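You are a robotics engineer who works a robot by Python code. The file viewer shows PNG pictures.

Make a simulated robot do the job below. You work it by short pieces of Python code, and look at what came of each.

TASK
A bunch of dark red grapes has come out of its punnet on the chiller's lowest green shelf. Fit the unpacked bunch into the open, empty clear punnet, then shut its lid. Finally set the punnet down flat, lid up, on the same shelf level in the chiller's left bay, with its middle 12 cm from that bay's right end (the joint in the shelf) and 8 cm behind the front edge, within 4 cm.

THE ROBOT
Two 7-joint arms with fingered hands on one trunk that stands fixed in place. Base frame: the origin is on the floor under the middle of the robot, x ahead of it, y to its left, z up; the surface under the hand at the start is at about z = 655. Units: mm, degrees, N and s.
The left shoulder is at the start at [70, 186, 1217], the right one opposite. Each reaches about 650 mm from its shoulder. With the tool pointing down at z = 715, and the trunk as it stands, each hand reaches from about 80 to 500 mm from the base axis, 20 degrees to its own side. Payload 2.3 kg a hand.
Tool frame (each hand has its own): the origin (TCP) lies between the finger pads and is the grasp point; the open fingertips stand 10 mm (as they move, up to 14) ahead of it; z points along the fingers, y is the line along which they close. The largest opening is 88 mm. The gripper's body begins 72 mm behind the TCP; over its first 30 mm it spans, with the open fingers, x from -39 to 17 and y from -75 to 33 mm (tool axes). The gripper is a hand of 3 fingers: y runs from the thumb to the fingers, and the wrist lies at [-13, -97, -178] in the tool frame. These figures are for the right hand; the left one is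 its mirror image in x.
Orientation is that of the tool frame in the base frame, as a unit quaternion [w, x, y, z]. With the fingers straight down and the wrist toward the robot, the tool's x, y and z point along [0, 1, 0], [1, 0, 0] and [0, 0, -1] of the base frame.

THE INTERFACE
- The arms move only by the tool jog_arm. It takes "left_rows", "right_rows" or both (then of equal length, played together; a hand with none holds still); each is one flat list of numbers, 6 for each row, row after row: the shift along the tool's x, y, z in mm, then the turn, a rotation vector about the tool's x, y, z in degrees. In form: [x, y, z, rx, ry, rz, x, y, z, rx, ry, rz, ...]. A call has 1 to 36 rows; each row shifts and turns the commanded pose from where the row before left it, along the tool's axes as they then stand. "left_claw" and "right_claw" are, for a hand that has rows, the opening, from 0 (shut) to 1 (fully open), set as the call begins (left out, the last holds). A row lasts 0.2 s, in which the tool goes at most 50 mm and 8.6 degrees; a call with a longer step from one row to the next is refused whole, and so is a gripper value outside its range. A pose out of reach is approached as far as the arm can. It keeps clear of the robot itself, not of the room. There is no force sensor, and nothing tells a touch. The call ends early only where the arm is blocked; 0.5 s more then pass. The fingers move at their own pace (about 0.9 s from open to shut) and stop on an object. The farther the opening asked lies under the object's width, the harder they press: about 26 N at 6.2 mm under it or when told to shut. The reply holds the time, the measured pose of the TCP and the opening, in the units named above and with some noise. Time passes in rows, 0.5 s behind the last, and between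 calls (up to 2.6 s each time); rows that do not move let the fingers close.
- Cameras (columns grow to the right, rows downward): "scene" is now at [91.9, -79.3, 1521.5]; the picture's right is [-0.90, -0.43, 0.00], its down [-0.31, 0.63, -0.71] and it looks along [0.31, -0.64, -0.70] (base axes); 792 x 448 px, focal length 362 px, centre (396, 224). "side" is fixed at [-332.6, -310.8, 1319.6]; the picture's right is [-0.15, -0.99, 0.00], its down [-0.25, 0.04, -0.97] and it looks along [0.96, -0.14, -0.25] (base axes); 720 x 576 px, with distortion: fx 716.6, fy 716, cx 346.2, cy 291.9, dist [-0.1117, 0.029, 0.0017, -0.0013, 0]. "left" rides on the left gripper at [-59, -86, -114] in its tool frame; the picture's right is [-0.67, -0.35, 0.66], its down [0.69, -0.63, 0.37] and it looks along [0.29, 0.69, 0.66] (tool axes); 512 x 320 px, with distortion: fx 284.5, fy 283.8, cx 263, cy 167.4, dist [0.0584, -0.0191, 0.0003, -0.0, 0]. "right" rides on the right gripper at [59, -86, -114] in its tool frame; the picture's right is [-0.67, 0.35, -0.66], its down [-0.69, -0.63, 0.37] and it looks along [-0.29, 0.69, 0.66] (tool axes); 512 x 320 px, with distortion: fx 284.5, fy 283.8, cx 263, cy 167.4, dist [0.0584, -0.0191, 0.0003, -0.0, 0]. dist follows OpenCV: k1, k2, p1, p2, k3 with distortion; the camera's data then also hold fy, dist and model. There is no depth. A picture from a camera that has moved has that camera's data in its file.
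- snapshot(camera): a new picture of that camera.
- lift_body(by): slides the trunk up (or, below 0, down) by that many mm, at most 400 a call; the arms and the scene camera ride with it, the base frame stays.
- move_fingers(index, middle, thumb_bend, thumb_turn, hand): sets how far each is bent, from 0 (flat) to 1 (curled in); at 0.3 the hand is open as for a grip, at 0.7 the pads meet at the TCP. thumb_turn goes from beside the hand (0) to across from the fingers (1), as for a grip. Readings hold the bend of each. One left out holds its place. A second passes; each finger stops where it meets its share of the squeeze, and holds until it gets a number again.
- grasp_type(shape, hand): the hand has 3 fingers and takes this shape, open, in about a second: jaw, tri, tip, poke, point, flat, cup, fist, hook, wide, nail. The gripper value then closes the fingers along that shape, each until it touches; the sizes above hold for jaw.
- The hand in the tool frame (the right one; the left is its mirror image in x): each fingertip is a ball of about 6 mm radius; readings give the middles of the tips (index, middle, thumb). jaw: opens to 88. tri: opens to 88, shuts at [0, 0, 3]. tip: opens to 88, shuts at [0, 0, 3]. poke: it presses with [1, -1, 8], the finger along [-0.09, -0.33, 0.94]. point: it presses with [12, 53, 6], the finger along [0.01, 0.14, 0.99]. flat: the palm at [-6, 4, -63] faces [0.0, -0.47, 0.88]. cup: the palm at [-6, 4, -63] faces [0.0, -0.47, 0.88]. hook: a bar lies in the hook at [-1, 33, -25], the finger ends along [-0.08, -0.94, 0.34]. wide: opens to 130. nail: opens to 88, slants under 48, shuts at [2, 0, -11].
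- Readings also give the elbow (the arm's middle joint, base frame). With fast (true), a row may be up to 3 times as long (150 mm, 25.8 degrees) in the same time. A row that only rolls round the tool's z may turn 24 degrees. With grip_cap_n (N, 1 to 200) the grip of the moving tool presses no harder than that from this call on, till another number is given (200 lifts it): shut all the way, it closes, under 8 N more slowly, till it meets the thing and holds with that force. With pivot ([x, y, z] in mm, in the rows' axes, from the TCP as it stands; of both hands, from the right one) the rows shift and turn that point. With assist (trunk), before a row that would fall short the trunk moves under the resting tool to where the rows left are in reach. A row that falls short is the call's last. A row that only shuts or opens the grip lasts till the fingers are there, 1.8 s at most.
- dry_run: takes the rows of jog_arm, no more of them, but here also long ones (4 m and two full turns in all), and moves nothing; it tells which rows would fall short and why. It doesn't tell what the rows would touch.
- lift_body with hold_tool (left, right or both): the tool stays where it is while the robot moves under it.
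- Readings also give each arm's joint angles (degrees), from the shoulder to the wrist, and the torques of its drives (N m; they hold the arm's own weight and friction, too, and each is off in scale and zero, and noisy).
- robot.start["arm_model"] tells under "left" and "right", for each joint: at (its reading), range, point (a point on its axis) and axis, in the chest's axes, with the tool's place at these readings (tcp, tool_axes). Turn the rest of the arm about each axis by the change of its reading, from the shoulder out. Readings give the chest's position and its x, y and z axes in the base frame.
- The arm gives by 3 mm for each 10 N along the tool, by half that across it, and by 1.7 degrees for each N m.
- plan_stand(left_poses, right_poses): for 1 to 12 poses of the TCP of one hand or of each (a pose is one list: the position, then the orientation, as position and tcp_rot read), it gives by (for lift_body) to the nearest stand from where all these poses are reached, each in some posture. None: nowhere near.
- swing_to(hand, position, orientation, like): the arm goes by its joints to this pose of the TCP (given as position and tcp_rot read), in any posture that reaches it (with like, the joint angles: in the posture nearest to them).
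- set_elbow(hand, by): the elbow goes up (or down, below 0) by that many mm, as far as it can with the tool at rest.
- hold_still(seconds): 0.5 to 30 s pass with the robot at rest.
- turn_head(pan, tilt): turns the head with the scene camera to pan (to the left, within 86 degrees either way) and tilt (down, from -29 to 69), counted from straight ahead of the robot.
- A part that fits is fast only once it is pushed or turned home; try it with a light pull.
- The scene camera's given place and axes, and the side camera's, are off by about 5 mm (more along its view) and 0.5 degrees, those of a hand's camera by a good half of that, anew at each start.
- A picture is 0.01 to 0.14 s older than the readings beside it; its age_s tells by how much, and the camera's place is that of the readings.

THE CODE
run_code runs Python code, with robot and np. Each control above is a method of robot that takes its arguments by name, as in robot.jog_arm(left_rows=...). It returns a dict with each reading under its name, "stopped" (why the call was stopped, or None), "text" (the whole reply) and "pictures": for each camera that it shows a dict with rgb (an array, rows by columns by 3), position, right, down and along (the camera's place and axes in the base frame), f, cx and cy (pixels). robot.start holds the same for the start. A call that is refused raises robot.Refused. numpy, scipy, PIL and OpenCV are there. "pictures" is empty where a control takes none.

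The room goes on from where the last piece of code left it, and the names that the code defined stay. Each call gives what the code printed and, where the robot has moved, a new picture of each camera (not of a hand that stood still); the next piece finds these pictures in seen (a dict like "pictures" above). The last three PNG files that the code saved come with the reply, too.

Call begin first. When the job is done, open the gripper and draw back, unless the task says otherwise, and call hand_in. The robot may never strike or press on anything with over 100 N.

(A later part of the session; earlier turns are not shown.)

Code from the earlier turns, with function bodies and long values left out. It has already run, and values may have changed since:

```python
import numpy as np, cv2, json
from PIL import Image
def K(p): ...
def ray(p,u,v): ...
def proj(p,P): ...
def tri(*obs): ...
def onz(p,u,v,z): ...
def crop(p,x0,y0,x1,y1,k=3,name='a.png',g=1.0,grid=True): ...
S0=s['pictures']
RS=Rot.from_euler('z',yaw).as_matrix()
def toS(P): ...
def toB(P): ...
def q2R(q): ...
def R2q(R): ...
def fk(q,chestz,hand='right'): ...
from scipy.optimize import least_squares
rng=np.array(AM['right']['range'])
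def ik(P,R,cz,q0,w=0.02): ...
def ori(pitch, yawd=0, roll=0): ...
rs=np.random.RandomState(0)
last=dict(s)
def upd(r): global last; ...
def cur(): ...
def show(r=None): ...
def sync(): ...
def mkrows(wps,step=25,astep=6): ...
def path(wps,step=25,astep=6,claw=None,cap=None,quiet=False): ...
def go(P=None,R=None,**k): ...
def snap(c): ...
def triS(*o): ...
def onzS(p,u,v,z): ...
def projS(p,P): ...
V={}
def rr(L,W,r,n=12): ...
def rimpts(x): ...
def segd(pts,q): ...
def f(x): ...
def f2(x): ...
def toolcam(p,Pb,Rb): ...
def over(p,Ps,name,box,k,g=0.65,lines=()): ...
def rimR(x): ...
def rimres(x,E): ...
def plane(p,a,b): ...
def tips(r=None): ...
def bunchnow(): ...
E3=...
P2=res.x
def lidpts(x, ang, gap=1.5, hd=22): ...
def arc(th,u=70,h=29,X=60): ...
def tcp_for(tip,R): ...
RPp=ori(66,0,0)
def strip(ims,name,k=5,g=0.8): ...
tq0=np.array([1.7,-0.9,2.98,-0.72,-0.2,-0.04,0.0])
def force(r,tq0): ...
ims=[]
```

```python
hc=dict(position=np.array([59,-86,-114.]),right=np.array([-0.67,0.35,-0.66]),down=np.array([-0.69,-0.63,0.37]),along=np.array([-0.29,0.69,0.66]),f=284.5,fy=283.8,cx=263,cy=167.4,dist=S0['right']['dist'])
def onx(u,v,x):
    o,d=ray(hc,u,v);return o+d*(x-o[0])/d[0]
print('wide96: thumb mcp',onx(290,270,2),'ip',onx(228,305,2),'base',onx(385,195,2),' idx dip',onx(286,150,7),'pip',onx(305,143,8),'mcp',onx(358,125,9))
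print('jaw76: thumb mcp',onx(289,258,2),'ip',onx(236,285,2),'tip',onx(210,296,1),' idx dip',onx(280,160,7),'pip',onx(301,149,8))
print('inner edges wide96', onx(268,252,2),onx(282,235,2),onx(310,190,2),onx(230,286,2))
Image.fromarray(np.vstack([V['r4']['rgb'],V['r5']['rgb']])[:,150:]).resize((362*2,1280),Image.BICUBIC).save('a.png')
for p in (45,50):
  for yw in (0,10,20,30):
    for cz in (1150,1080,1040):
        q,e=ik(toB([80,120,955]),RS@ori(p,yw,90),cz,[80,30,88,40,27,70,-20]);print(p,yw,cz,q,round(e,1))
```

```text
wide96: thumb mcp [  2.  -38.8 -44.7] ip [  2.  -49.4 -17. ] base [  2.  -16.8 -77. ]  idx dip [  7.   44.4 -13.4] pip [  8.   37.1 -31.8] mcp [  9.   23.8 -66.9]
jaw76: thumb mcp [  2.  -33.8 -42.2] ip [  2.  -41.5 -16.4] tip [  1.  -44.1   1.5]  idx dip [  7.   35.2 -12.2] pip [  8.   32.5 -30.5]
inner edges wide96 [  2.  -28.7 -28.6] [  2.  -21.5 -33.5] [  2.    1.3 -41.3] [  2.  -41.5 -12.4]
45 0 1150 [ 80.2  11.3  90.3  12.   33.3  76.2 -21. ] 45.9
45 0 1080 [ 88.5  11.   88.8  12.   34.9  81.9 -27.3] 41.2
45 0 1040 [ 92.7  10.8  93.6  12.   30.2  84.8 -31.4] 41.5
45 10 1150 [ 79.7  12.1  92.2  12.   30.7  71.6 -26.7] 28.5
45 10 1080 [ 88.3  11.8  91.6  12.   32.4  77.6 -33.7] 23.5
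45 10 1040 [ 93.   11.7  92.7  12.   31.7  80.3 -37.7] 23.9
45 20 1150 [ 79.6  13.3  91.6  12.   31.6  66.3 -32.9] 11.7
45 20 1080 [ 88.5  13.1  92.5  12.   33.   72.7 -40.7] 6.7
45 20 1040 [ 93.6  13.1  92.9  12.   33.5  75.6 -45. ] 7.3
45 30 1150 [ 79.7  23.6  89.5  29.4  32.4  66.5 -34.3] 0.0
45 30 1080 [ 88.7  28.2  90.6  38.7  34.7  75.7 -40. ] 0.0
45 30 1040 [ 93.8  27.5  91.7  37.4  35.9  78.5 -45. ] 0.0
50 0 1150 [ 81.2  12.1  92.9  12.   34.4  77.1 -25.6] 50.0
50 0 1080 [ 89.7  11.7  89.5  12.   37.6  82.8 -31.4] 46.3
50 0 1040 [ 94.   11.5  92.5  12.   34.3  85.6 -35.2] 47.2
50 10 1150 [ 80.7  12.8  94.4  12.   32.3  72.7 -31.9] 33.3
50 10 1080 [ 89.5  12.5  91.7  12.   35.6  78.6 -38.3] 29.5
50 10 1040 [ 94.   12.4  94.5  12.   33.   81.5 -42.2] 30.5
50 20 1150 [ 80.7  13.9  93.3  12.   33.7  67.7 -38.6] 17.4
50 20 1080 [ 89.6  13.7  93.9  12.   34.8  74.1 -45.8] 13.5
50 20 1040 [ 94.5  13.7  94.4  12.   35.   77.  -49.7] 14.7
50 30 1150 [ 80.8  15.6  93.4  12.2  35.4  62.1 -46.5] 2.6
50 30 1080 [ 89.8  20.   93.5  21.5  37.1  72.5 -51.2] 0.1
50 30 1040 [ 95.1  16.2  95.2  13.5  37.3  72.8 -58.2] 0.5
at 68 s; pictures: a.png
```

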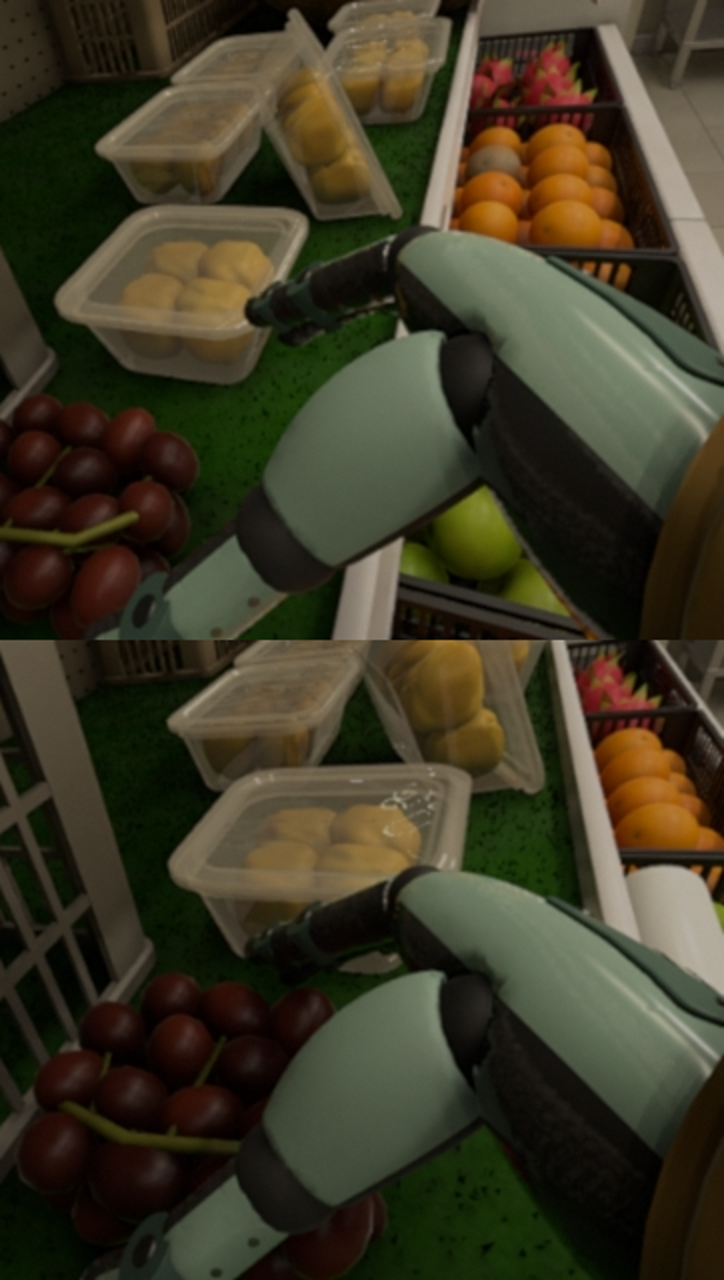

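```python
for p in (52,58):
  for cz in (1200,1120):
    seenq=[]
    for k in range(10):
        q,e=ik(toB([64,-124,952]),RS@ori(p,0,-90),cz,rs.uniform(rng[:,0],rng[:,1])*0.7,0.005)
        if e<1:
            q2,e2=ik(toB([76,115,952]),RS@ori(p,0,-90),cz,q,0.01)
            print(p,cz,q,toS(fk(q,cz)[2][3]),'->',q2,round(e2,1))
```

```text
52 1200 [  46.6   79.6  114.3   47.1  -31.6  -40.4 -123.6] [-237.7 -235.  1164. ] -> [ 74.9  34.7  92.9  16.7 -53.2 -32.9 -98. ] 0.0
52 1200 [  75.6   79.9   73.4   47.1  -13.2  -38.3 -131.6] [-232.9 -230.4 1178. ] -> [  79.5   33.8   62.4   16.7  -19.9  -30.3 -104.4] 0.0
52 1200 [ 107.1   58.4  -16.7   47.  -110.5   50.7   16.3] [-209.4 -173.1 1212.3] -> [  84.    24.8  -15.5   16.7 -109.1   35.    57.7] 0.1
52 1200 [  42.4   79.2  120.5   47.1  -34.6  -40.9 -122.4] [-238.4 -235.4 1161.5] -> [ 74.1  34.6  97.9  16.7 -58.4 -33.4 -97.2] 0.0
52 1200 [ 61.1  35.2 -93.8  47.   -7.8  86.6  38.6] [-217.8 -113.  1116.9] -> [  73.    19.  -105.4   16.5  -21.5   46.5   65.9] 0.0
52 1200 [ 90.4  42.5 -51.3  47.  -64.   71.3  17.4] [-202.7 -122.4 1186.4] -> [ 80.6  20.3 -54.3  16.6 -69.3  40.9  57.9] 0.1
52 1200 [ 104.2   74.3   25.4   47.1   18.   -38.7 -146.1] [-224.5 -216.3 1197. ] -> [  83.5   30.5   26.2   16.8   22.9  -30.4 -114.6] 0.0
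52 1200 [  55.7   35.7 -101.3   47.     2.4   86.8   43.3] [-222.1 -119.6 1106.2] -> [  71.7   19.5 -114.7   16.5  -13.1   46.9   67.8] 0.0
52 1200 [ 95.4  45.8 -43.   47.  -74.9  66.4  15.4] [-202.8 -132.8 1196.8] -> [ 81.7  21.2 -44.8  16.6 -78.6  39.5  57.2] 0.1
52 1200 [  48.8   79.8  111.1   47.1  -30.1  -40.2 -124.2] [-237.3 -234.7 1165.3] -> [ 75.3  34.7  90.3  16.7 -50.5 -32.6 -98.4] 0.0
52 1120 [100.2  35.5 -72.6  55.8 -59.   83.   25.1] [-204.3  -99.4 1143.6] -> [ 93.7  10.3 -70.7  37.9 -60.2  54.4  56.8] 0.0
52 1120 [  35.1   54.  -146.5   55.9 -123.4  -84.2 -102.7] [-233.4 -189.5 1029.1] -> [  65.5   19.5 -146.5   42.6 -163.5  -67.7  -99.6] 15.2
52 1120 [  58.    86.7  119.3   55.9  -52.3  -48.6 -104.2] [-245.5 -251.7 1111.7] -> [ 82.9  45.3 102.   37.9 -83.2 -41.  -72.2] 0.0
52 1120 [ 124.6   46.8  -44.9   55.9   79.2  -60.3 -159.2] [-215.1 -149.6 1188.4] -> [ 103.8   17.7  -35.    37.9   84.6  -41.5 -127. ] 0.0
52 1120 [ 108.    86.8   63.9   55.9  -45.1  -46.4 -106.9] [-244.9 -251.1 1120.5] -> [ 97.3  43.6  59.7  37.9 -44.5 -30.9 -80.6] 0.0
52 1120 [  35.3   53.9 -146.3   55.9 -123.7  -84.4 -102.8] [-233.3 -189.  1029. ] -> [  65.5   19.5 -146.5   42.6 -163.5  -67.7  -99.6] 15.2
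52 1120 [102.2  36.1 -70.3  55.8 -62.2  81.4  24.1] [-204.7 -101.9 1148.5] -> [ 94.7  10.7 -67.7  37.9 -62.9  53.4  56.1] 0.0
52 1120 [  96.7   87.    76.5   55.9  -46.8  -46.9 -106.2] [-245.  -251.3 1118.4] -> [ 94.7  44.6  67.9  37.9 -53.2 -32.6 -77.8] 0.0
52 1120 [  70.8   35.  -105.    55.8  -10.1   97.9   46.3] [-208.7 -102.2 1067.9] -> [  78.5   11.1 -115.    37.9  -20.6   64.9   71. ] 0.0
52 1120 [  60.    38.3 -117.    55.8    9.3   97.9   56.4] [-214.6 -120.5 1045.4] -> [  73.5   14.3 -131.9   37.9   -5.6   66.4   77.8] 0.0
58 1200 [ 67.4  73.7  89.5  33.2 154.1  50.6  57.4] [-223.9 -209.2 1166.3] -> [ 77.7  32.8  78.9  12.  142.1  37.2  81.7] 9.6
58 1200 [  45.7   48.2 -135.    33.3 -142.9  -80.  -119.4] [-224.2 -163.8 1113.2] -> [  69.9   24.4 -146.5   13.2 -163.5  -49.  -103.9] 10.7
58 1200 [  75.    73.4   74.5   33.2  -16.5  -49.8 -125.4] [-222.4 -207.4 1171.5] -> [ 78.9  32.5  68.2  11.9 -26.7 -36.6 -99.9] 9.5
58 1200 [  96.4   66.3   18.2   33.2   28.6  -50.9 -139.6] [-214.1 -189.7 1189. ] -> [  82.6   29.    17.9   11.9   28.7  -36.7 -108.4] 9.5
58 1200 [  89.3   70.7   42.9   33.2    6.1  -49.3 -132.7] [-218.3 -200.1 1181.8] -> [  81.3   31.1   42.3   11.9    1.5  -36.  -104.2] 9.5
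58 1200 [  97.    57.2  -14.8   33.2   65.6  -58.2 -147.8] [-207.8 -167.2 1192.1] -> [  82.7   25.5  -17.4   12.    67.2  -39.5 -112.5] 9.5
58 1200 [ 59.   73.4 105.9  33.2 144.   52.   60.3] [-225.5 -210.5 1160.5] -> [ 76.4  32.9  91.   12.  129.6  38.   83.1] 9.6
58 1200 [  96.3   56.   -18.4   33.1 -110.    59.4   31.6] [-207.2 -164.2 1191.4] -> [  82.8   25.8  -14.3   12.  -116.2   39.2   67.7] 9.6
58 1200 [  41.6   51.4 -146.5   33.3 -129.1  -76.9 -116.1] [-226.8 -174.3 1113.1] -> [  69.9   24.4 -146.5   13.2 -163.5  -49.  -103.9] 10.7
58 1120 [ 87.4  38.9 -89.7  43.7 -40.3  90.9  42.4] [-202.5 -112.9 1112.3] -> [ 87.8  22.3 -94.6  12.  -47.1  56.4  78.8] 2.6
58 1120 [ 90.1  80.8  86.   43.7 131.9  57.3  75. ] [-231.6 -230.1 1118.2] -> [ 89.3  33.7  81.8  12.  128.4  48.2  90.9] 2.6
58 1120 [ 120.6   77.8   39.7   43.8  -28.2  -53.1 -111.5] [-230.3 -226.4 1136.3] -> [ 92.6  32.5  49.7  12.  -18.8 -46.3 -92.8] 2.6
58 1120 [ 125.9   55.1  -28.8   43.7 -128.5   58.2   39.2] [-216.1 -173.7 1174.8] -> [  94.5   26.1  -20.7   12.1 -123.2   48.6   78. ] 2.6
58 1120 [ 68.6  80.1 116.7  43.7 121.2  60.4  77.7] [-231.8 -229.8 1107.6] -> [ 86.8  33.6 103.5  12.  107.2  50.2  92.2] 2.6
58 1120 [  60.9   45.8 -128.7   43.7   17.4   95.4   64.4] [-211.5 -144.1 1060.9] -> [  83.    24.8 -145.    12.     1.9   58.5   84.9] 2.6
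58 1120 [-65.5 133.7 129.9  43.7 -96.4  69.6  33.9] [-208.4 -142.1 1166.5] -> [-65.5 146.5 146.5  45.2 -96.4  62.6  41. ] 93.5
at 68 s; pictures: none, as the robot has not moved
```

```python
r=go([0,-128,1025],ori(52,0,0),step=15)
r=upd(robot.lift_body(by=-85,hold_tool='right'));show();sync()
RC=ori(52,1,-90)
rows,_,_=mkrows([([10,-124,1025],RC)])
t=robot.dry_run(right_rows=[float(x) for x in np.concatenate(rows)])['text'];print(t)
if 'every row' in t:
    r=go([10,-124,1025],RC)
    r=upd(robot.grasp_type(shape='wide',hand='right'))
    r=upd(robot.hold_still(seconds=1));show();print(r['right_fingertips'],tips())
    V['r19']=snap('right');V['s19']=snap('side');V['sc19']=snap('scene')
    over(V['r19'],list(tips()),'a.png',(0,0,512,320),2,0.6,lines=[rimpts(P2)])
```

```text
t 69.1 stop None S [  -1.6 -127.  1024.8] z [0.61, 0.0, -0.79] y [0.79, 0.0, 0.61] w 0.2 bend [0.71, 0.93, 1.0, 1.0]
  q [103.0, 105.6, 49.9, 118.6, -12.4, 59.9, -72.6] tq [0.94, -1.3, 3.1, -0.31, -0.25, 0.07, -0.01] elbow [-300.  -302.2 1192.4] cz 1219.2
  err [-1.6  1.  -0.2] [0.  0.1 0.2]
t 71.0 stop None S [  -2.2 -127.6 1026.1] z [0.61, 0.0, -0.79] y [0.79, 0.0, 0.61] w 0.2 bend [0.71, 0.93, 1.0, 1.0]
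  q [102.7, 111.1, 74.4, 125.9, 10.9, 61.9, -97.6] tq [0.71, -1.32, 2.93, -0.27, -0.37, -0.25, 0.04] elbow [-312.  -312.7 1110.6] cz 1132.0
every row is in reach
right fingertips at the last pose, as now bent (base frame): [[376.0, -507.0, 1021.0], [359.0, -497.0, 1059.0], [354.0, -492.0, 1049.0]]
t 74.6 stop None S [  10.6 -123.8 1023.9] z [0.61, 0.01, -0.79] y [-0.02, 1.0, -0.0] w 0.2 bend [0.71, 0.93, 1.0, 1.0]
  q [-2.4, 130.5, 133.7, 84.6, 29.8, -37.0, -144.3] tq [1.7, 4.31, 1.62, -1.67, 0.16, -0.16, -0.05] elbow [-285.4 -231.3 1267.6] cz 1132.0
  err [ 0.6  0.2 -1.1] [-0.1  0.2 -0.1]
t 76.5 stop None S [  10.3 -123.8 1024.3] z [0.62, 0.01, -0.79] y [-0.02, 1.0, 0.0] w 129.8 bend [0.13, 0.15, 0.0, 1.0]
  q [-2.3, 130.5, 133.7, 84.7, 29.9, -36.9, -144.3] tq [1.54, 4.06, 1.71, -1.84, 0.23, -0.08, 0.02] elbow [-284.7 -231.8 1265. ] cz 1132.0
[[5.5, 70.0, -12.4], [-9.7, 71.1, -10.9], [0.3, -70.6, -13.2]] [[  -2.8  -54.  1030.7]
 [  10.1  -52.7 1038.9]
 [   3.1 -194.6 1034.5]]
at 76 s; pictures: scene, right, left, side, a.png
```

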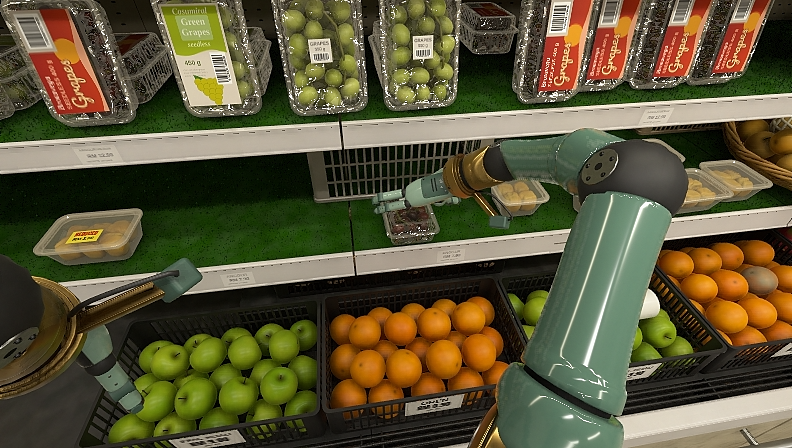

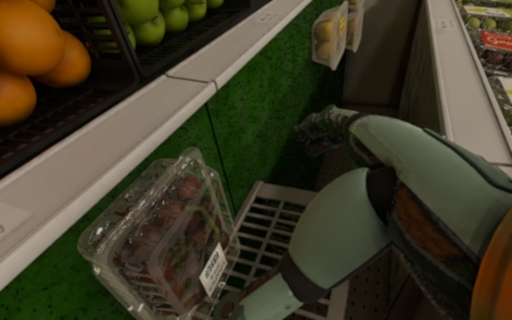

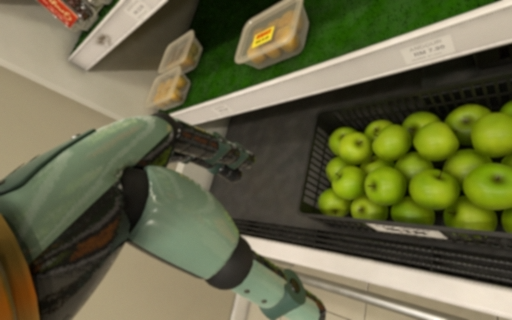

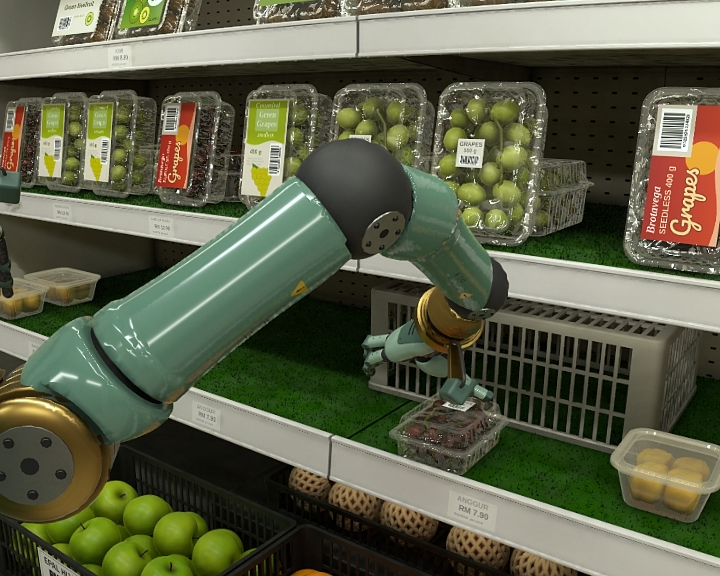

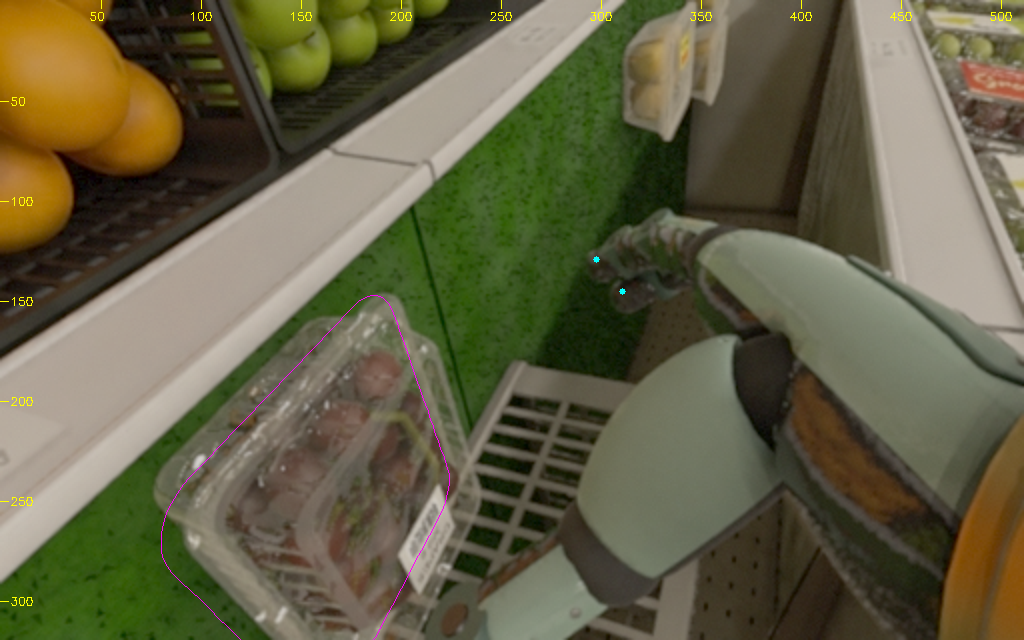

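```python
over(V['r19'],[],'a.png',(60,130,270,320),6,0.6,lines=[rimpts(P2)])
over(V['sc19'],list(tips()),'b.png',(350,160,480,260),8,0.8,lines=[rimpts(P2)])
print('label',triS((V['r19'],213,268.5),(V['r18'],195.5,182),(V['s18'],458.5,405.5)))
print('joint',triS((V['r19'],214,80.5),(V['sc19'],353,254),(V['s19'],331.5,437)))
```

```text
label (array([  83.7, -122.9,  978.6]), [2.0, 1.9, 3.2])
joint (array([-11. ,  -3.1, 938.3]), [2.6, 1.0, 3.3])
at 76 s; pictures: a.png, b.png
```

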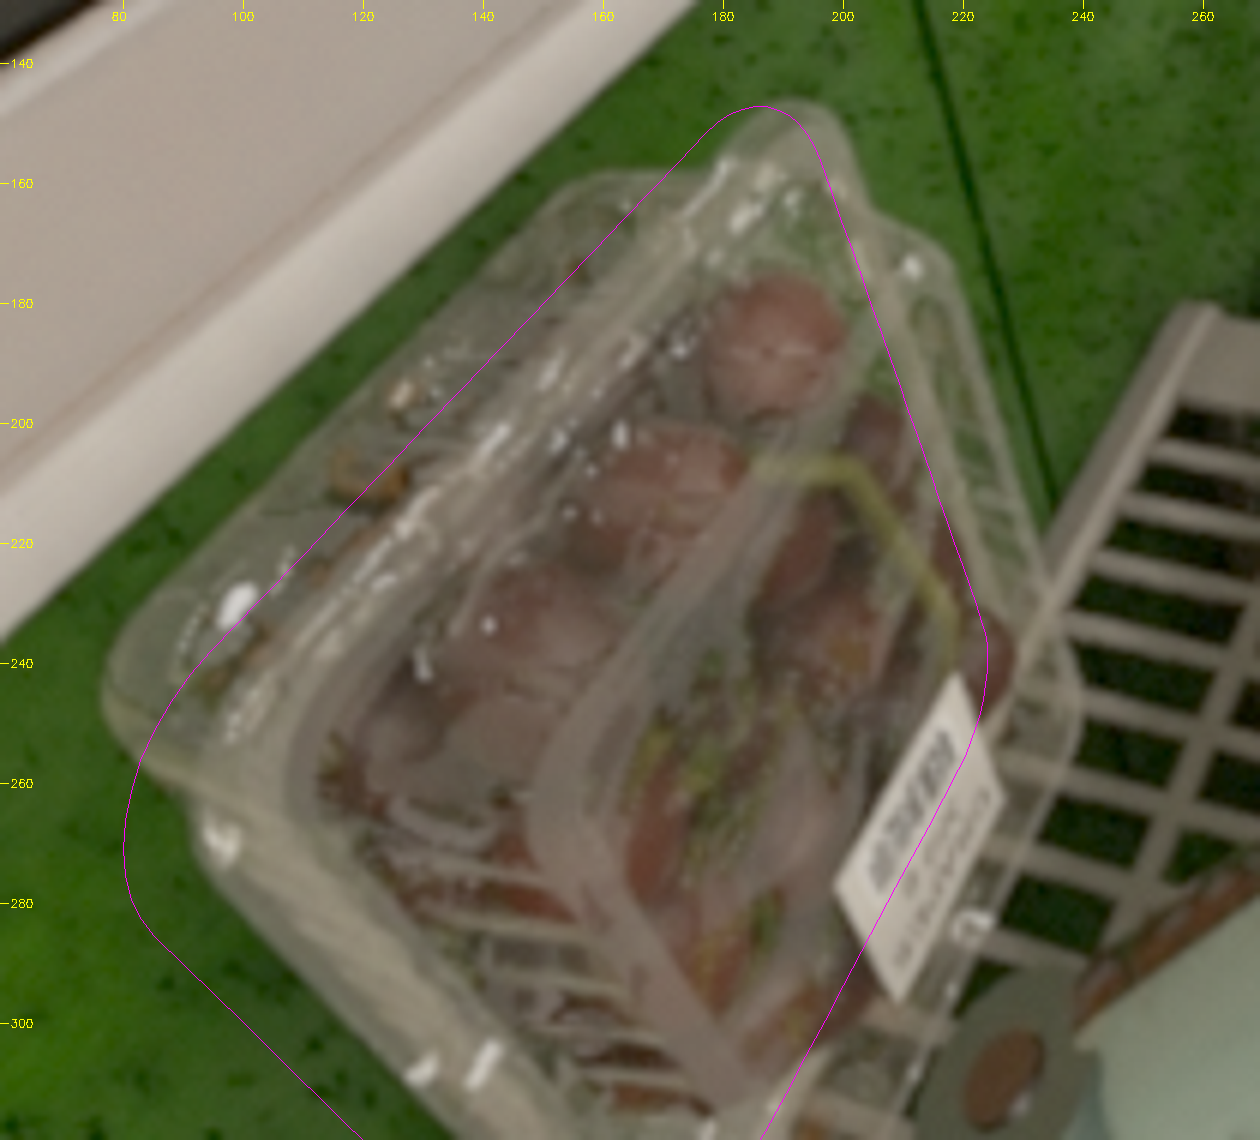

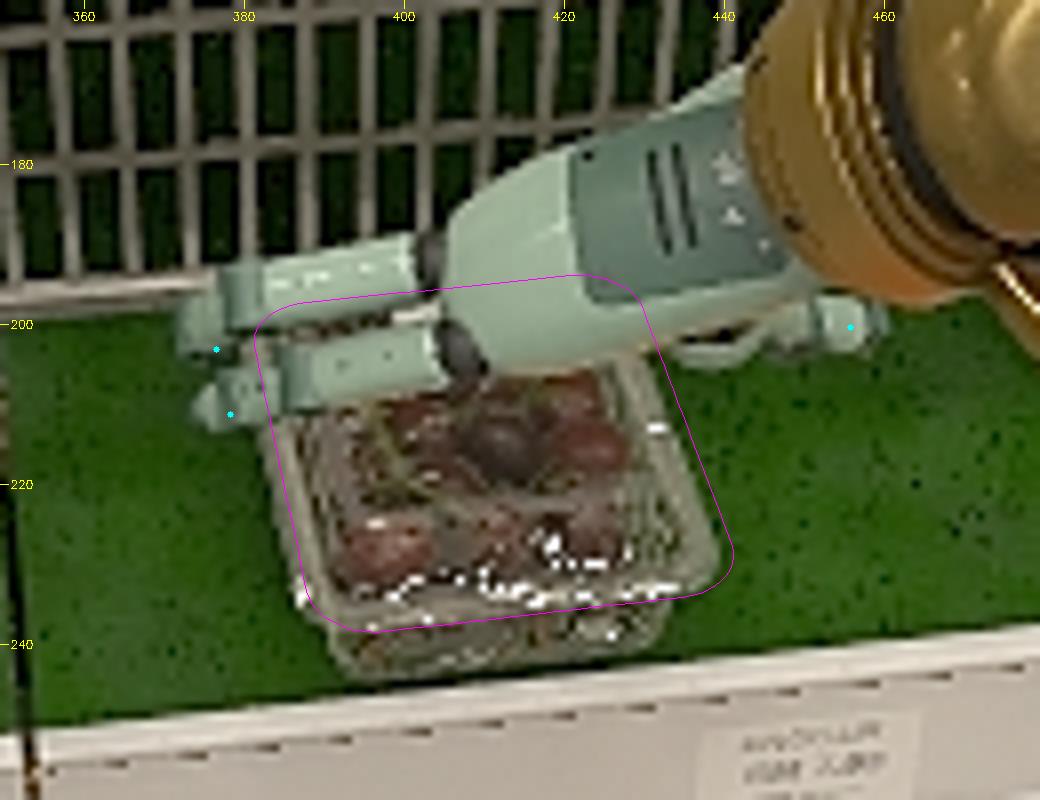

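```python
E4=E3+[(V['r19'],[(191,146),(199,150),(202,160),(180,155),(160,181),(140,203),(110,234),(91,263),(93,273),(110,293),(135,318)]),
(V['r18'],[(35.5,218),(42,202),(80,171),(134,135),(40,232),(100,277)]),]
res=least_squares(rimres,[66,-123,958,0,0,125,102,14],loss='soft_l1',args=(E4,));P3=res.x;print(P3,res.fun)
over(V['r19'],[],'a.png',(60,130,270,320),5,0.6,lines=[rimpts(P3)])
over(V['s18'],[],'b.png',(370,370,530,490),6,0.8,lines=[rimpts(P3)])
```

```text
[  66.1 -122.6  957.2    0.4    0.8  121.8  101.7    8.3] [-1.8 -0.4  1.2 -0.4  3.2  4.1  5.3  2.7  3.5 -1.8  0.1 -2.2 -3.4 -0.5  1.7  0.4  1.2 -0.4  0.2  0.1  0.4 -1.2  1.9  2.1  2.1  2.6  4.2  1.4 -1.3
 -0.8 -0.1  2.6  1.1  3.2  3.3  5.7 -2.6  0.6  4.5  3.9  0.8 -3.2 -3.8 -3.2 -4.6 -1.9 -1.1 -2.1 -9.  -3.6  0.2  1.1 -3.4  0.1]
at 76 s; pictures: a.png, b.png
```

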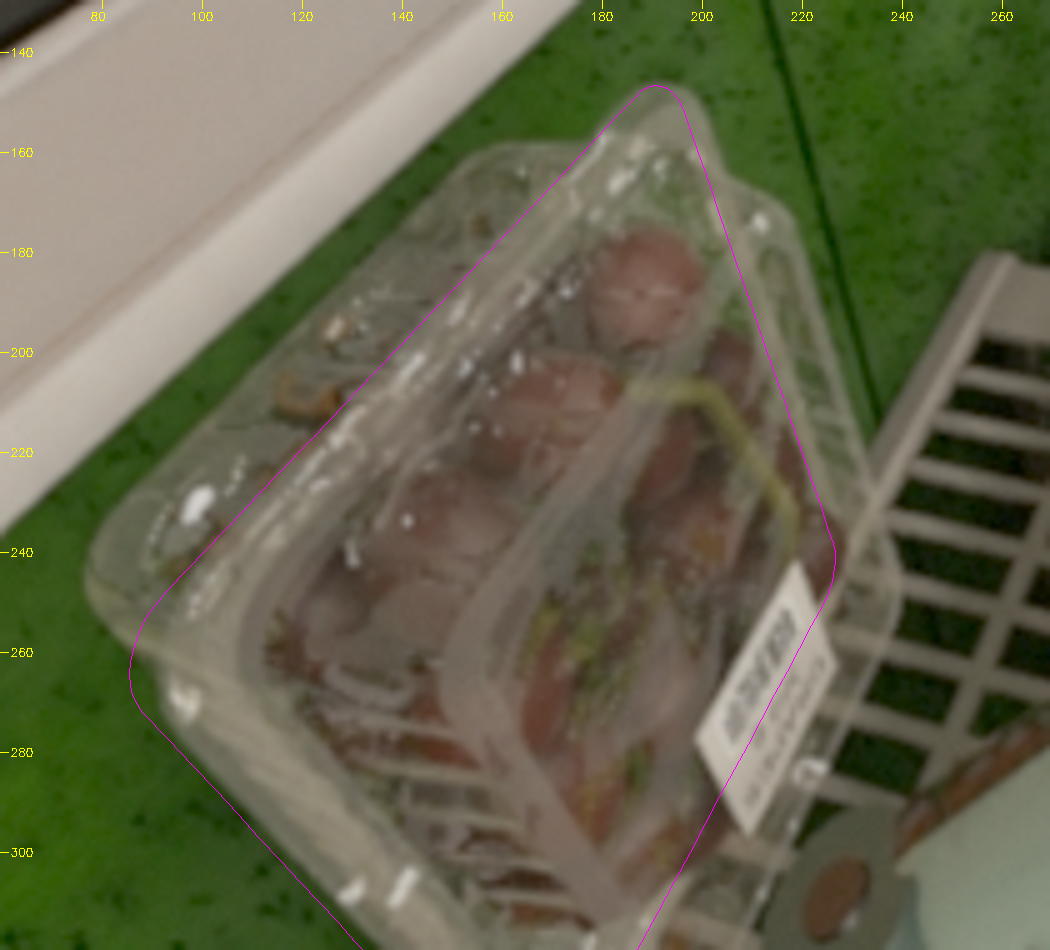

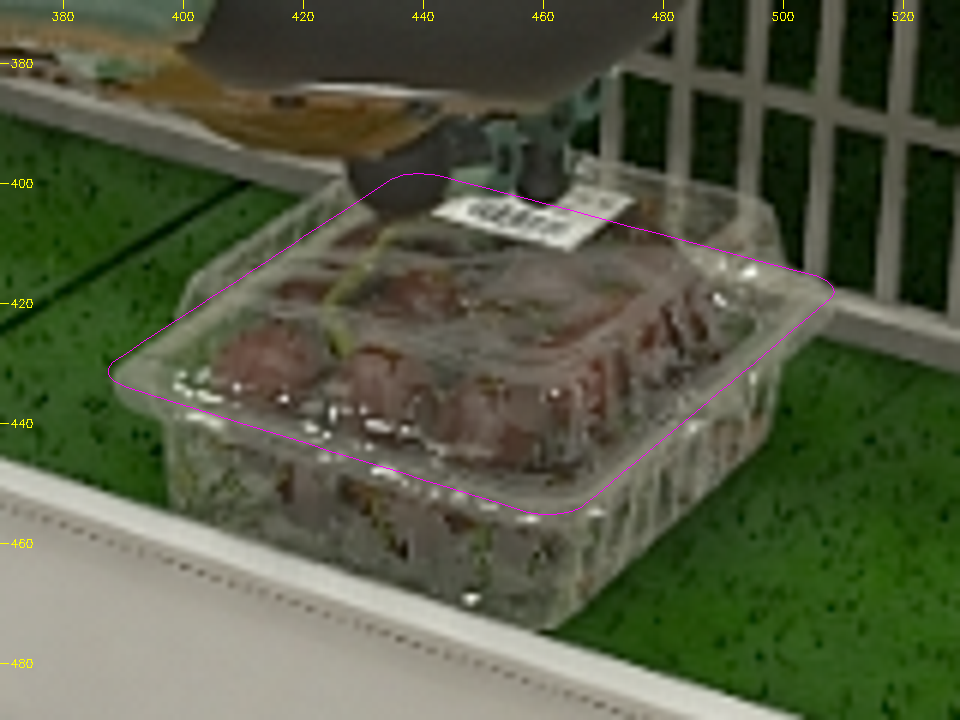

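```python
RC=ori(52,0.7,-90)
r=path([([58,-122.6,990],RC,12),([70,-122.6,965],RC,7)])
r=upd(robot.hold_still(seconds=0.5));tq1=np.array(r['right_joint torques'])
r=path([([71,-122.6,951],RC,4)]);print(force(r,tq1))
r=upd(robot.hold_still(seconds=0.5));print(tips())
V['r20']=snap('right');V['s20']=snap('side');V['sc20']=snap('scene')
over(V['r20'],list(tips()),'a.png',(100,60,420,320),4,0.6,lines=[rimpts(P3)])
over(V['s20'],list(tips()),'b.png',(360,340,560,490),6,0.8)
over(V['sc20'],list(tips()),'c.png',(350,160,480,260),8,0.8)
```

```text
t 79.2 stop None S [  72.  -122.9  965. ] z [0.62, 0.0, -0.79] y [-0.0, 1.0, -0.0] w 129.8 bend [0.13, 0.15, 0.0, 1.0]
  q [-46.8, 126.2, 146.7, 54.6, 58.6, -51.7, -154.2] tq [3.01, 2.81, 0.14, -1.88, 0.25, -0.15, -0.02] elbow [-224.  -178.7 1204.7] cz 1131.8
  err [ 2.  -0.3  0. ] [-0.1 -0.2 -0.5]
t 80.9 stop None S [  72.1 -124.   950.5] z [0.62, 0.0, -0.79] y [-0.01, 1.0, -0.0] w 129.8 bend [0.13, 0.15, 0.0, 1.0]
  q [-51.8, 126.7, 146.6, 54.0, 64.3, -52.7, -157.2] tq [1.98, 2.81, 0.69, -1.57, 0.18, -0.54, 0.14] elbow [-218.3 -170.7 1195.8] cz 1131.9
  err [ 1.1 -1.4 -0.5] [-0.1 -0.1 -0.3]
[-1.7  0.5 -0.6]
[[  59.8  -53.9  956.6]
 [  72.7  -52.7  964.8]
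 [  65.2 -195.6  961.7]]
at 81 s; pictures: scene, right, side, a.png, b.png, c.png
```

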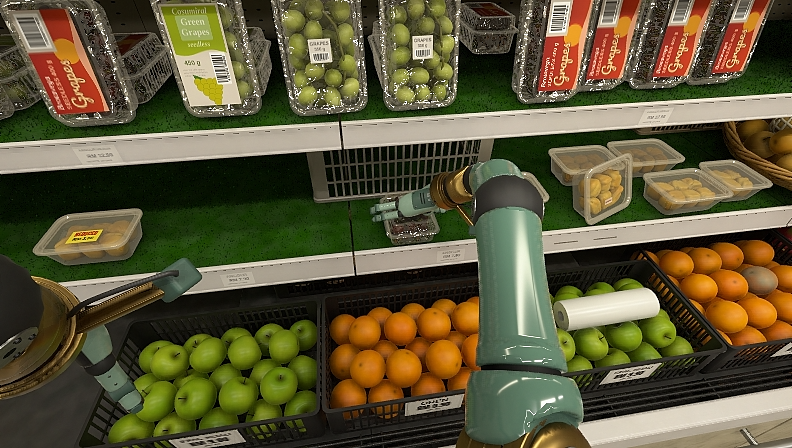

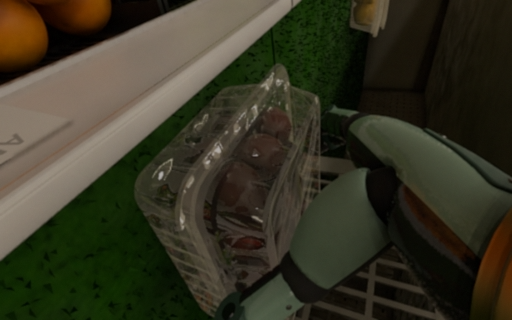

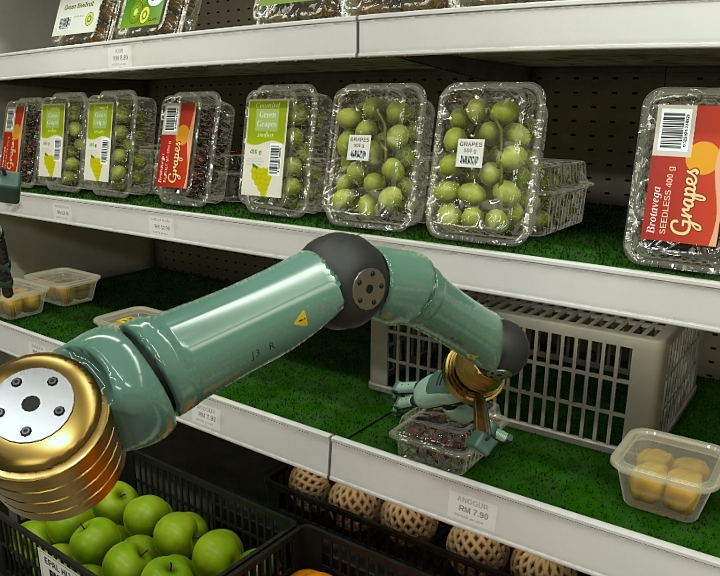

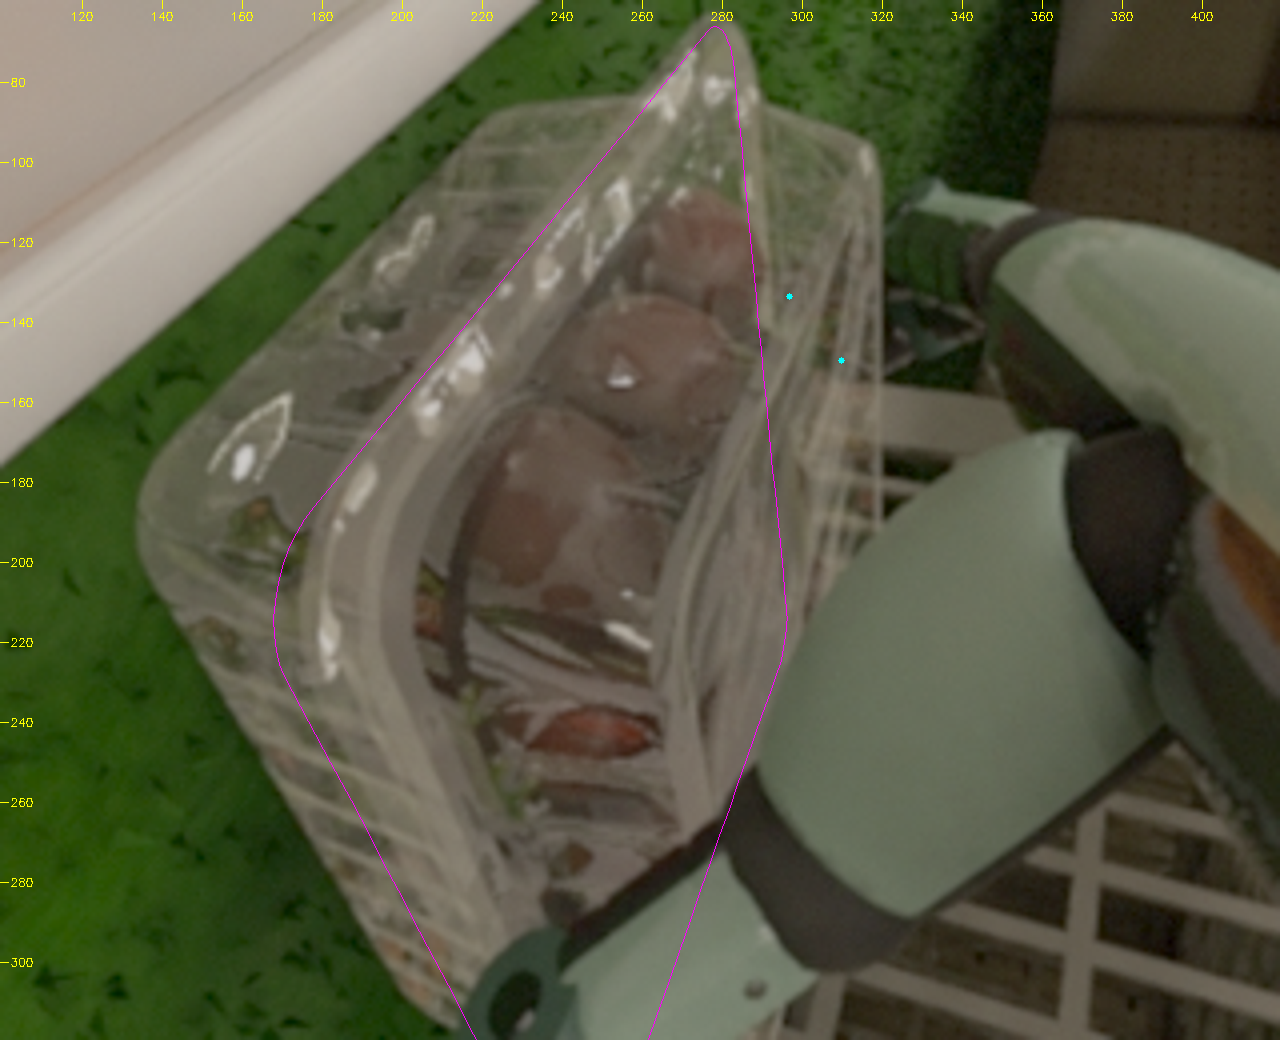

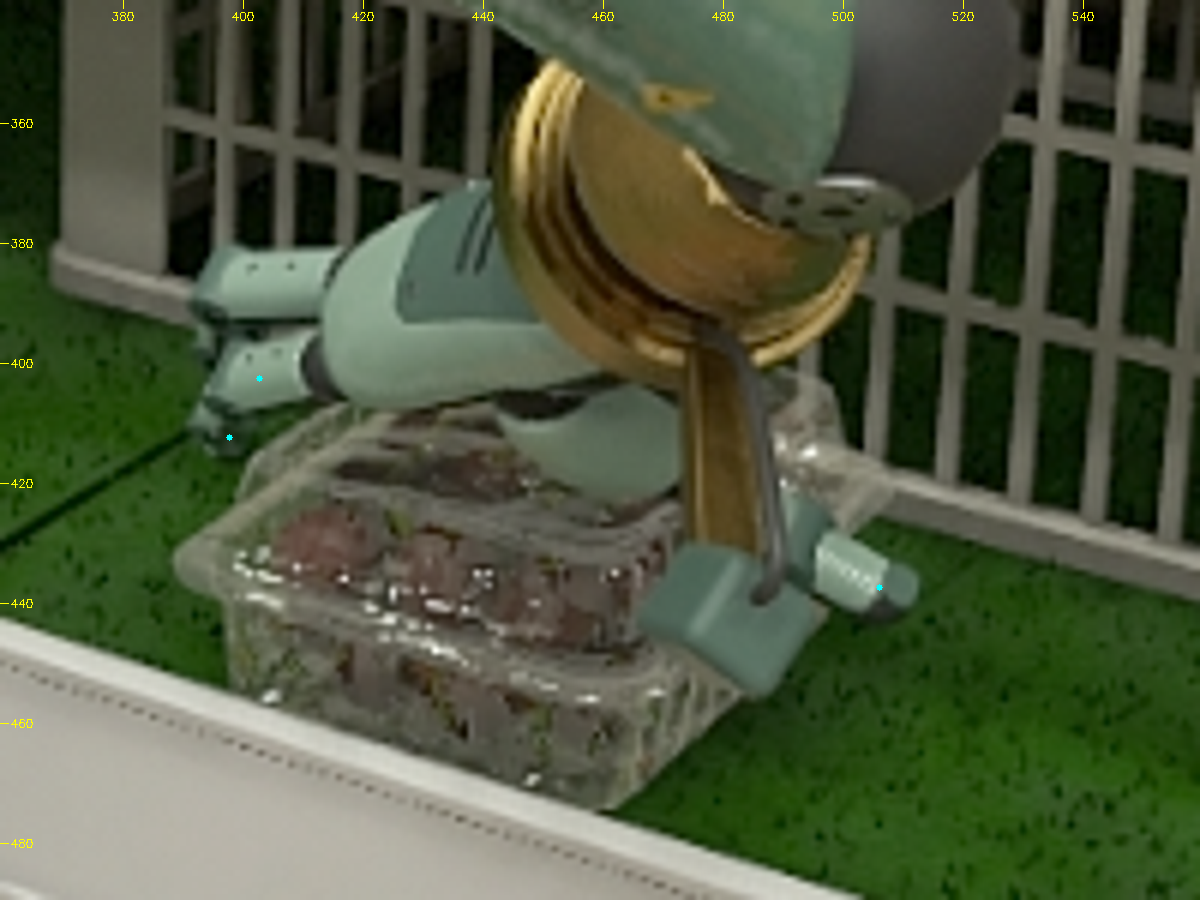

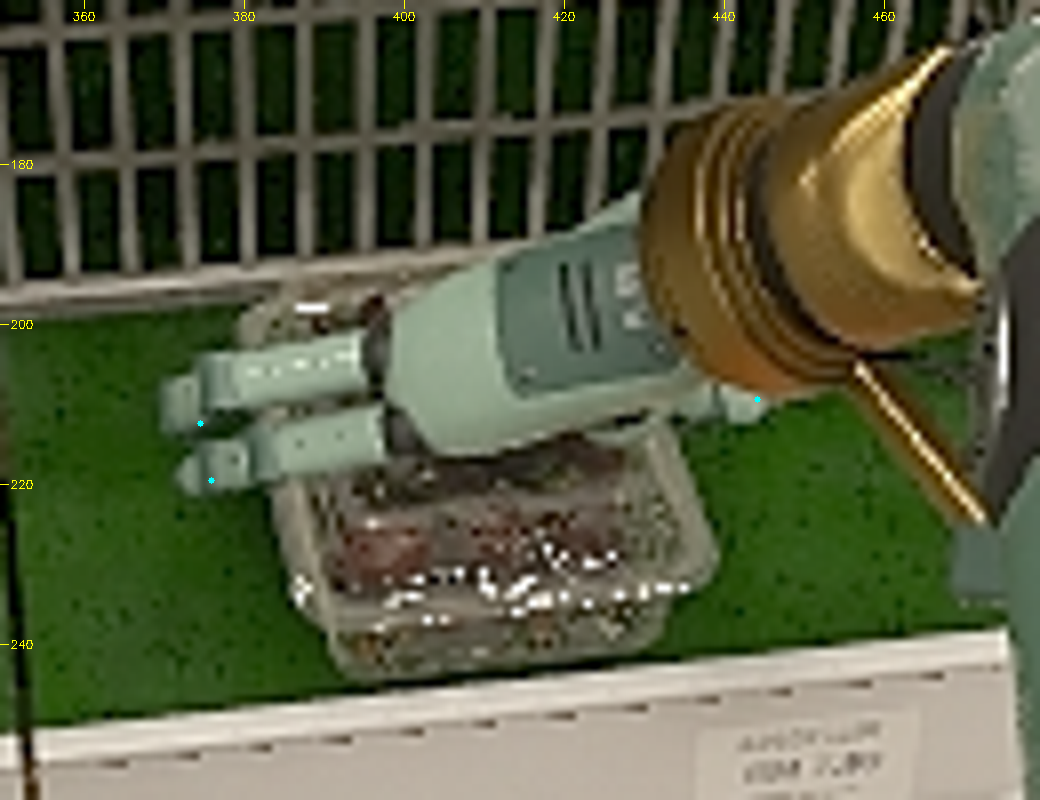

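```python
r=path([([66,-122.6,968],RC,6)])
r=upd(robot.set_elbow(hand='right',by=-90));show()
rows,_,_=mkrows([([71,-122.6,950],RC),([71,-122.6,962],RC),([80,116,962],RC),([80,116,950],RC)])
print(robot.dry_run(right_rows=[float(x) for x in np.concatenate(rows)])['text'])
```

```text
t 82.4 stop None S [  66.3 -123.7  967.8] z [0.62, 0.0, -0.79] y [-0.0, 1.0, -0.0] w 129.8 bend [0.13, 0.15, 0.0, 1.0]
  q [-45.2, 128.5, 142.2, 58.3, 63.2, -52.6, -157.1] tq [2.33, 3.38, 0.45, -2.15, 0.26, -0.17, 0.04] elbow [-221.3 -173.  1213.5] cz 1132.8
  err [ 0.3 -1.1 -0.2] [-0.1 -0.  -0.5]
t 83.3 stop None S [  67.  -125.2  968. ] z [0.62, 0.0, -0.79] y [-0.01, 1.0, -0.0] w 129.8 bend [0.13, 0.15, 0.0, 1.0]
  q [-62.4, 140.1, 122.6, 58.5, 96.2, -70.5, -160.7] tq [3.43, 1.53, -0.91, -1.54, 0.28, -0.1, -0.02] elbow [-210.1 -125.4 1192.2] cz 1130.0
right hand would fall short: row 7, 8, 9, 10, 11, 12 (row 7: joint 2, 3 at its end (1 is at the shoulder); short by 8.0 mm and 0.0 degrees; another posture of the arm reaches the last pose; with assist the robot looks for a place from which the rows are in reach)
right fingertips at the last pose, as now bent (base frame): [[637.0, -334.0, 956.0], [647.0, -342.0, 965.0], [539.0, -436.0, 960.0]]
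at 83 s; pictures: scene, right, side
```

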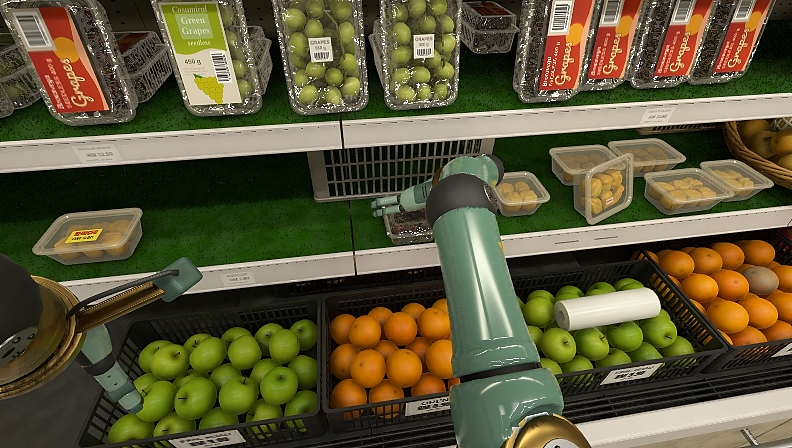

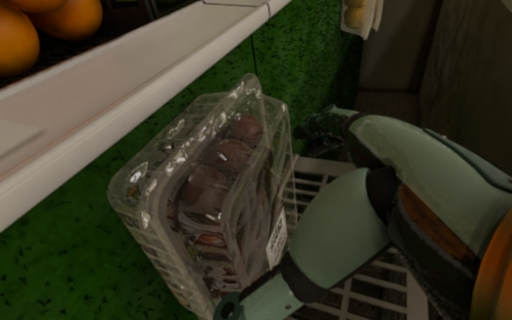

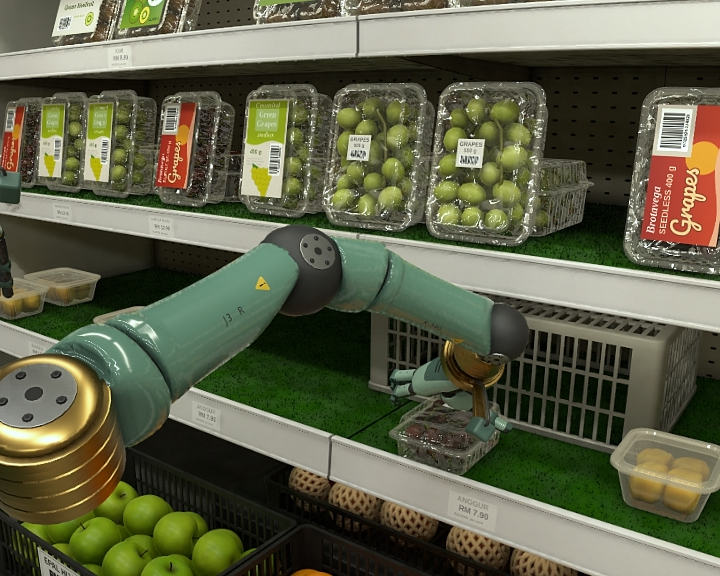

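```python
r=path([([50,-123,995],RC,10),([-35,-124,1035],RC,20)])
qa=np.array(last['right_joint angles']);cz=last['chest position'][2]
for q0 in ([70,95,100,95,-50,-35,-105],[58,87,119,56,-52,-49,-104],[100,36,-72,90,-59,83,25]):
    qb,e=ik(toB([-35,-124,1035]),RS@RC,cz,q0);print(qb,e)
    for t in np.linspace(0,1,7):
        P,R,pts,_=fk(qa+(qb-qa)*t,cz);print('  ',toS(P),toS(pts[5]),toS(pts[3]),toS(P+R@[62,-97,-127]))
```

```text
t 85.7 stop None S [ -35.7 -124.3 1035.5] z [0.62, 0.0, -0.79] y [-0.01, 1.0, -0.0] w 129.8 bend [0.13, 0.15, 0.0, 1.0]
  q [-7.3, 147.7, 121.2, 101.7, 60.8, -44.4, -167.9] tq [1.31, 3.31, 0.3, -1.89, 0.24, -0.4, 0.02] elbow [-309.1 -192.2 1311.2] cz 1130.4
  err [-0.7 -0.3  0.5] [-0.2 -0.2 -0.4]
[ 63.7 115.3 116.9  99.  -57.  -43.8 -80.8] 0.01313399729947357
   [ -40.8 -123.7 1035.5] [-140.7 -220.8 1183.1] [-308.2 -189.4 1310. ] [-167.6 -221.4 1096.9]
   [ -65.  -125.7 1031.6] [-145.  -236.1 1181.9] [-321.8 -227.4 1299.4] [-180.4 -233.1 1098.9]
   [ -82.4 -128.3 1024.8] [-146.8 -245.2 1177.7] [-332.1 -260.  1280.6] [-188.  -242.2 1097.4]
   [ -89.2 -130.6 1017.3] [-145.9 -247.7 1173.1] [-337.9 -285.6 1255.8] [-189.4 -246.6 1094. ]
   [ -83.2 -131.2 1013. ] [-142.6 -243.9 1170.9] [-338.4 -303.5 1227.9] [-184.7 -245.1 1091.1]
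   [ -64.2 -129.  1016.9] [-137.9 -234.9 1173.6] [-333.6 -313.4 1199.9] [-174.8 -236.9 1091.2]
   [ -35. -124. 1035.] [-133.3 -222.2 1182.9] [-324.  -315.7 1174.6] [-160.8 -222.6 1096.9]
[ 58.  116.6 119.4  99.  -52.8 -41.3 -83.4] 0.018810159660135817
   [ -40.8 -123.7 1035.5] [-140.7 -220.8 1183.1] [-308.2 -189.4 1310. ] [-167.6 -221.4 1096.9]
   [ -63.5 -125.1 1030.6] [-144.1 -233.9 1181.7] [-320.3 -224.8 1300.1] [-179.3 -231.6 1098.6]
   [ -79.3 -127.5 1024. ] [-145.4 -241.7 1178.1] [-329.7 -255.5 1283. ] [-186.1 -239.6 1097.6]
   [ -85.1 -129.8 1017.5] [-144.4 -243.9 1174.5] [-335.2 -280.3 1260.6] [-187.3 -243.6 1095. ]
   [ -79.3 -130.6 1014.2] [-141.5 -240.8 1172.8] [-336.3 -298.4 1235.2] [-182.9 -242.3 1092.6]
   [ -61.8 -128.7 1018.5] [-137.4 -233.2 1175.1] [-332.8 -309.5 1209.1] [-173.8 -235.3 1092.5]
   [ -35. -124. 1035.] [-133.3 -222.2 1182.9] [-325.  -313.8 1184.6] [-160.8 -222.6 1096.9]
[115.1  16.4 -87.8  99.  -68.1 102.8   9.7] 0.006433478861521608
   [ -40.8 -123.7 1035.5] [-140.7 -220.8 1183.1] [-308.2 -189.4 1310. ] [-167.6 -221.4 1096.9]
   [-160.9 -315.4  865.6] [-211.4 -331.5 1061.5] [-308.7 -276.2 1242.1] [-269.4 -304.5  997.9]
   [-324.4 -363.3  746.4] [-289.1 -328.8  943.2] [-292.6 -299.  1153.6] [-360.2 -294.7  899.3]
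   [-350.  -385.8  710.3] [-325.6 -297.9  891.5] [-257.9 -262.2 1089.8] [-400.8 -289.   842.4]
   [-212.9 -353.   725.8] [-285.2 -286.6  903.4] [-219.3 -188.5 1079.9] [-337.6 -301.   831.3]
   [ -62.4 -232.9  835.3] [-184.7 -267.3  993.6] [-202.6 -105.5 1130.1] [-212.  -274.6  907.8]
   [ -35. -124. 1035.] [-133.3 -222.1 1183. ] [-235.5  -39.5 1219.7] [-160.8 -222.5 1096.9]
at 86 s; pictures: scene, right, side
```

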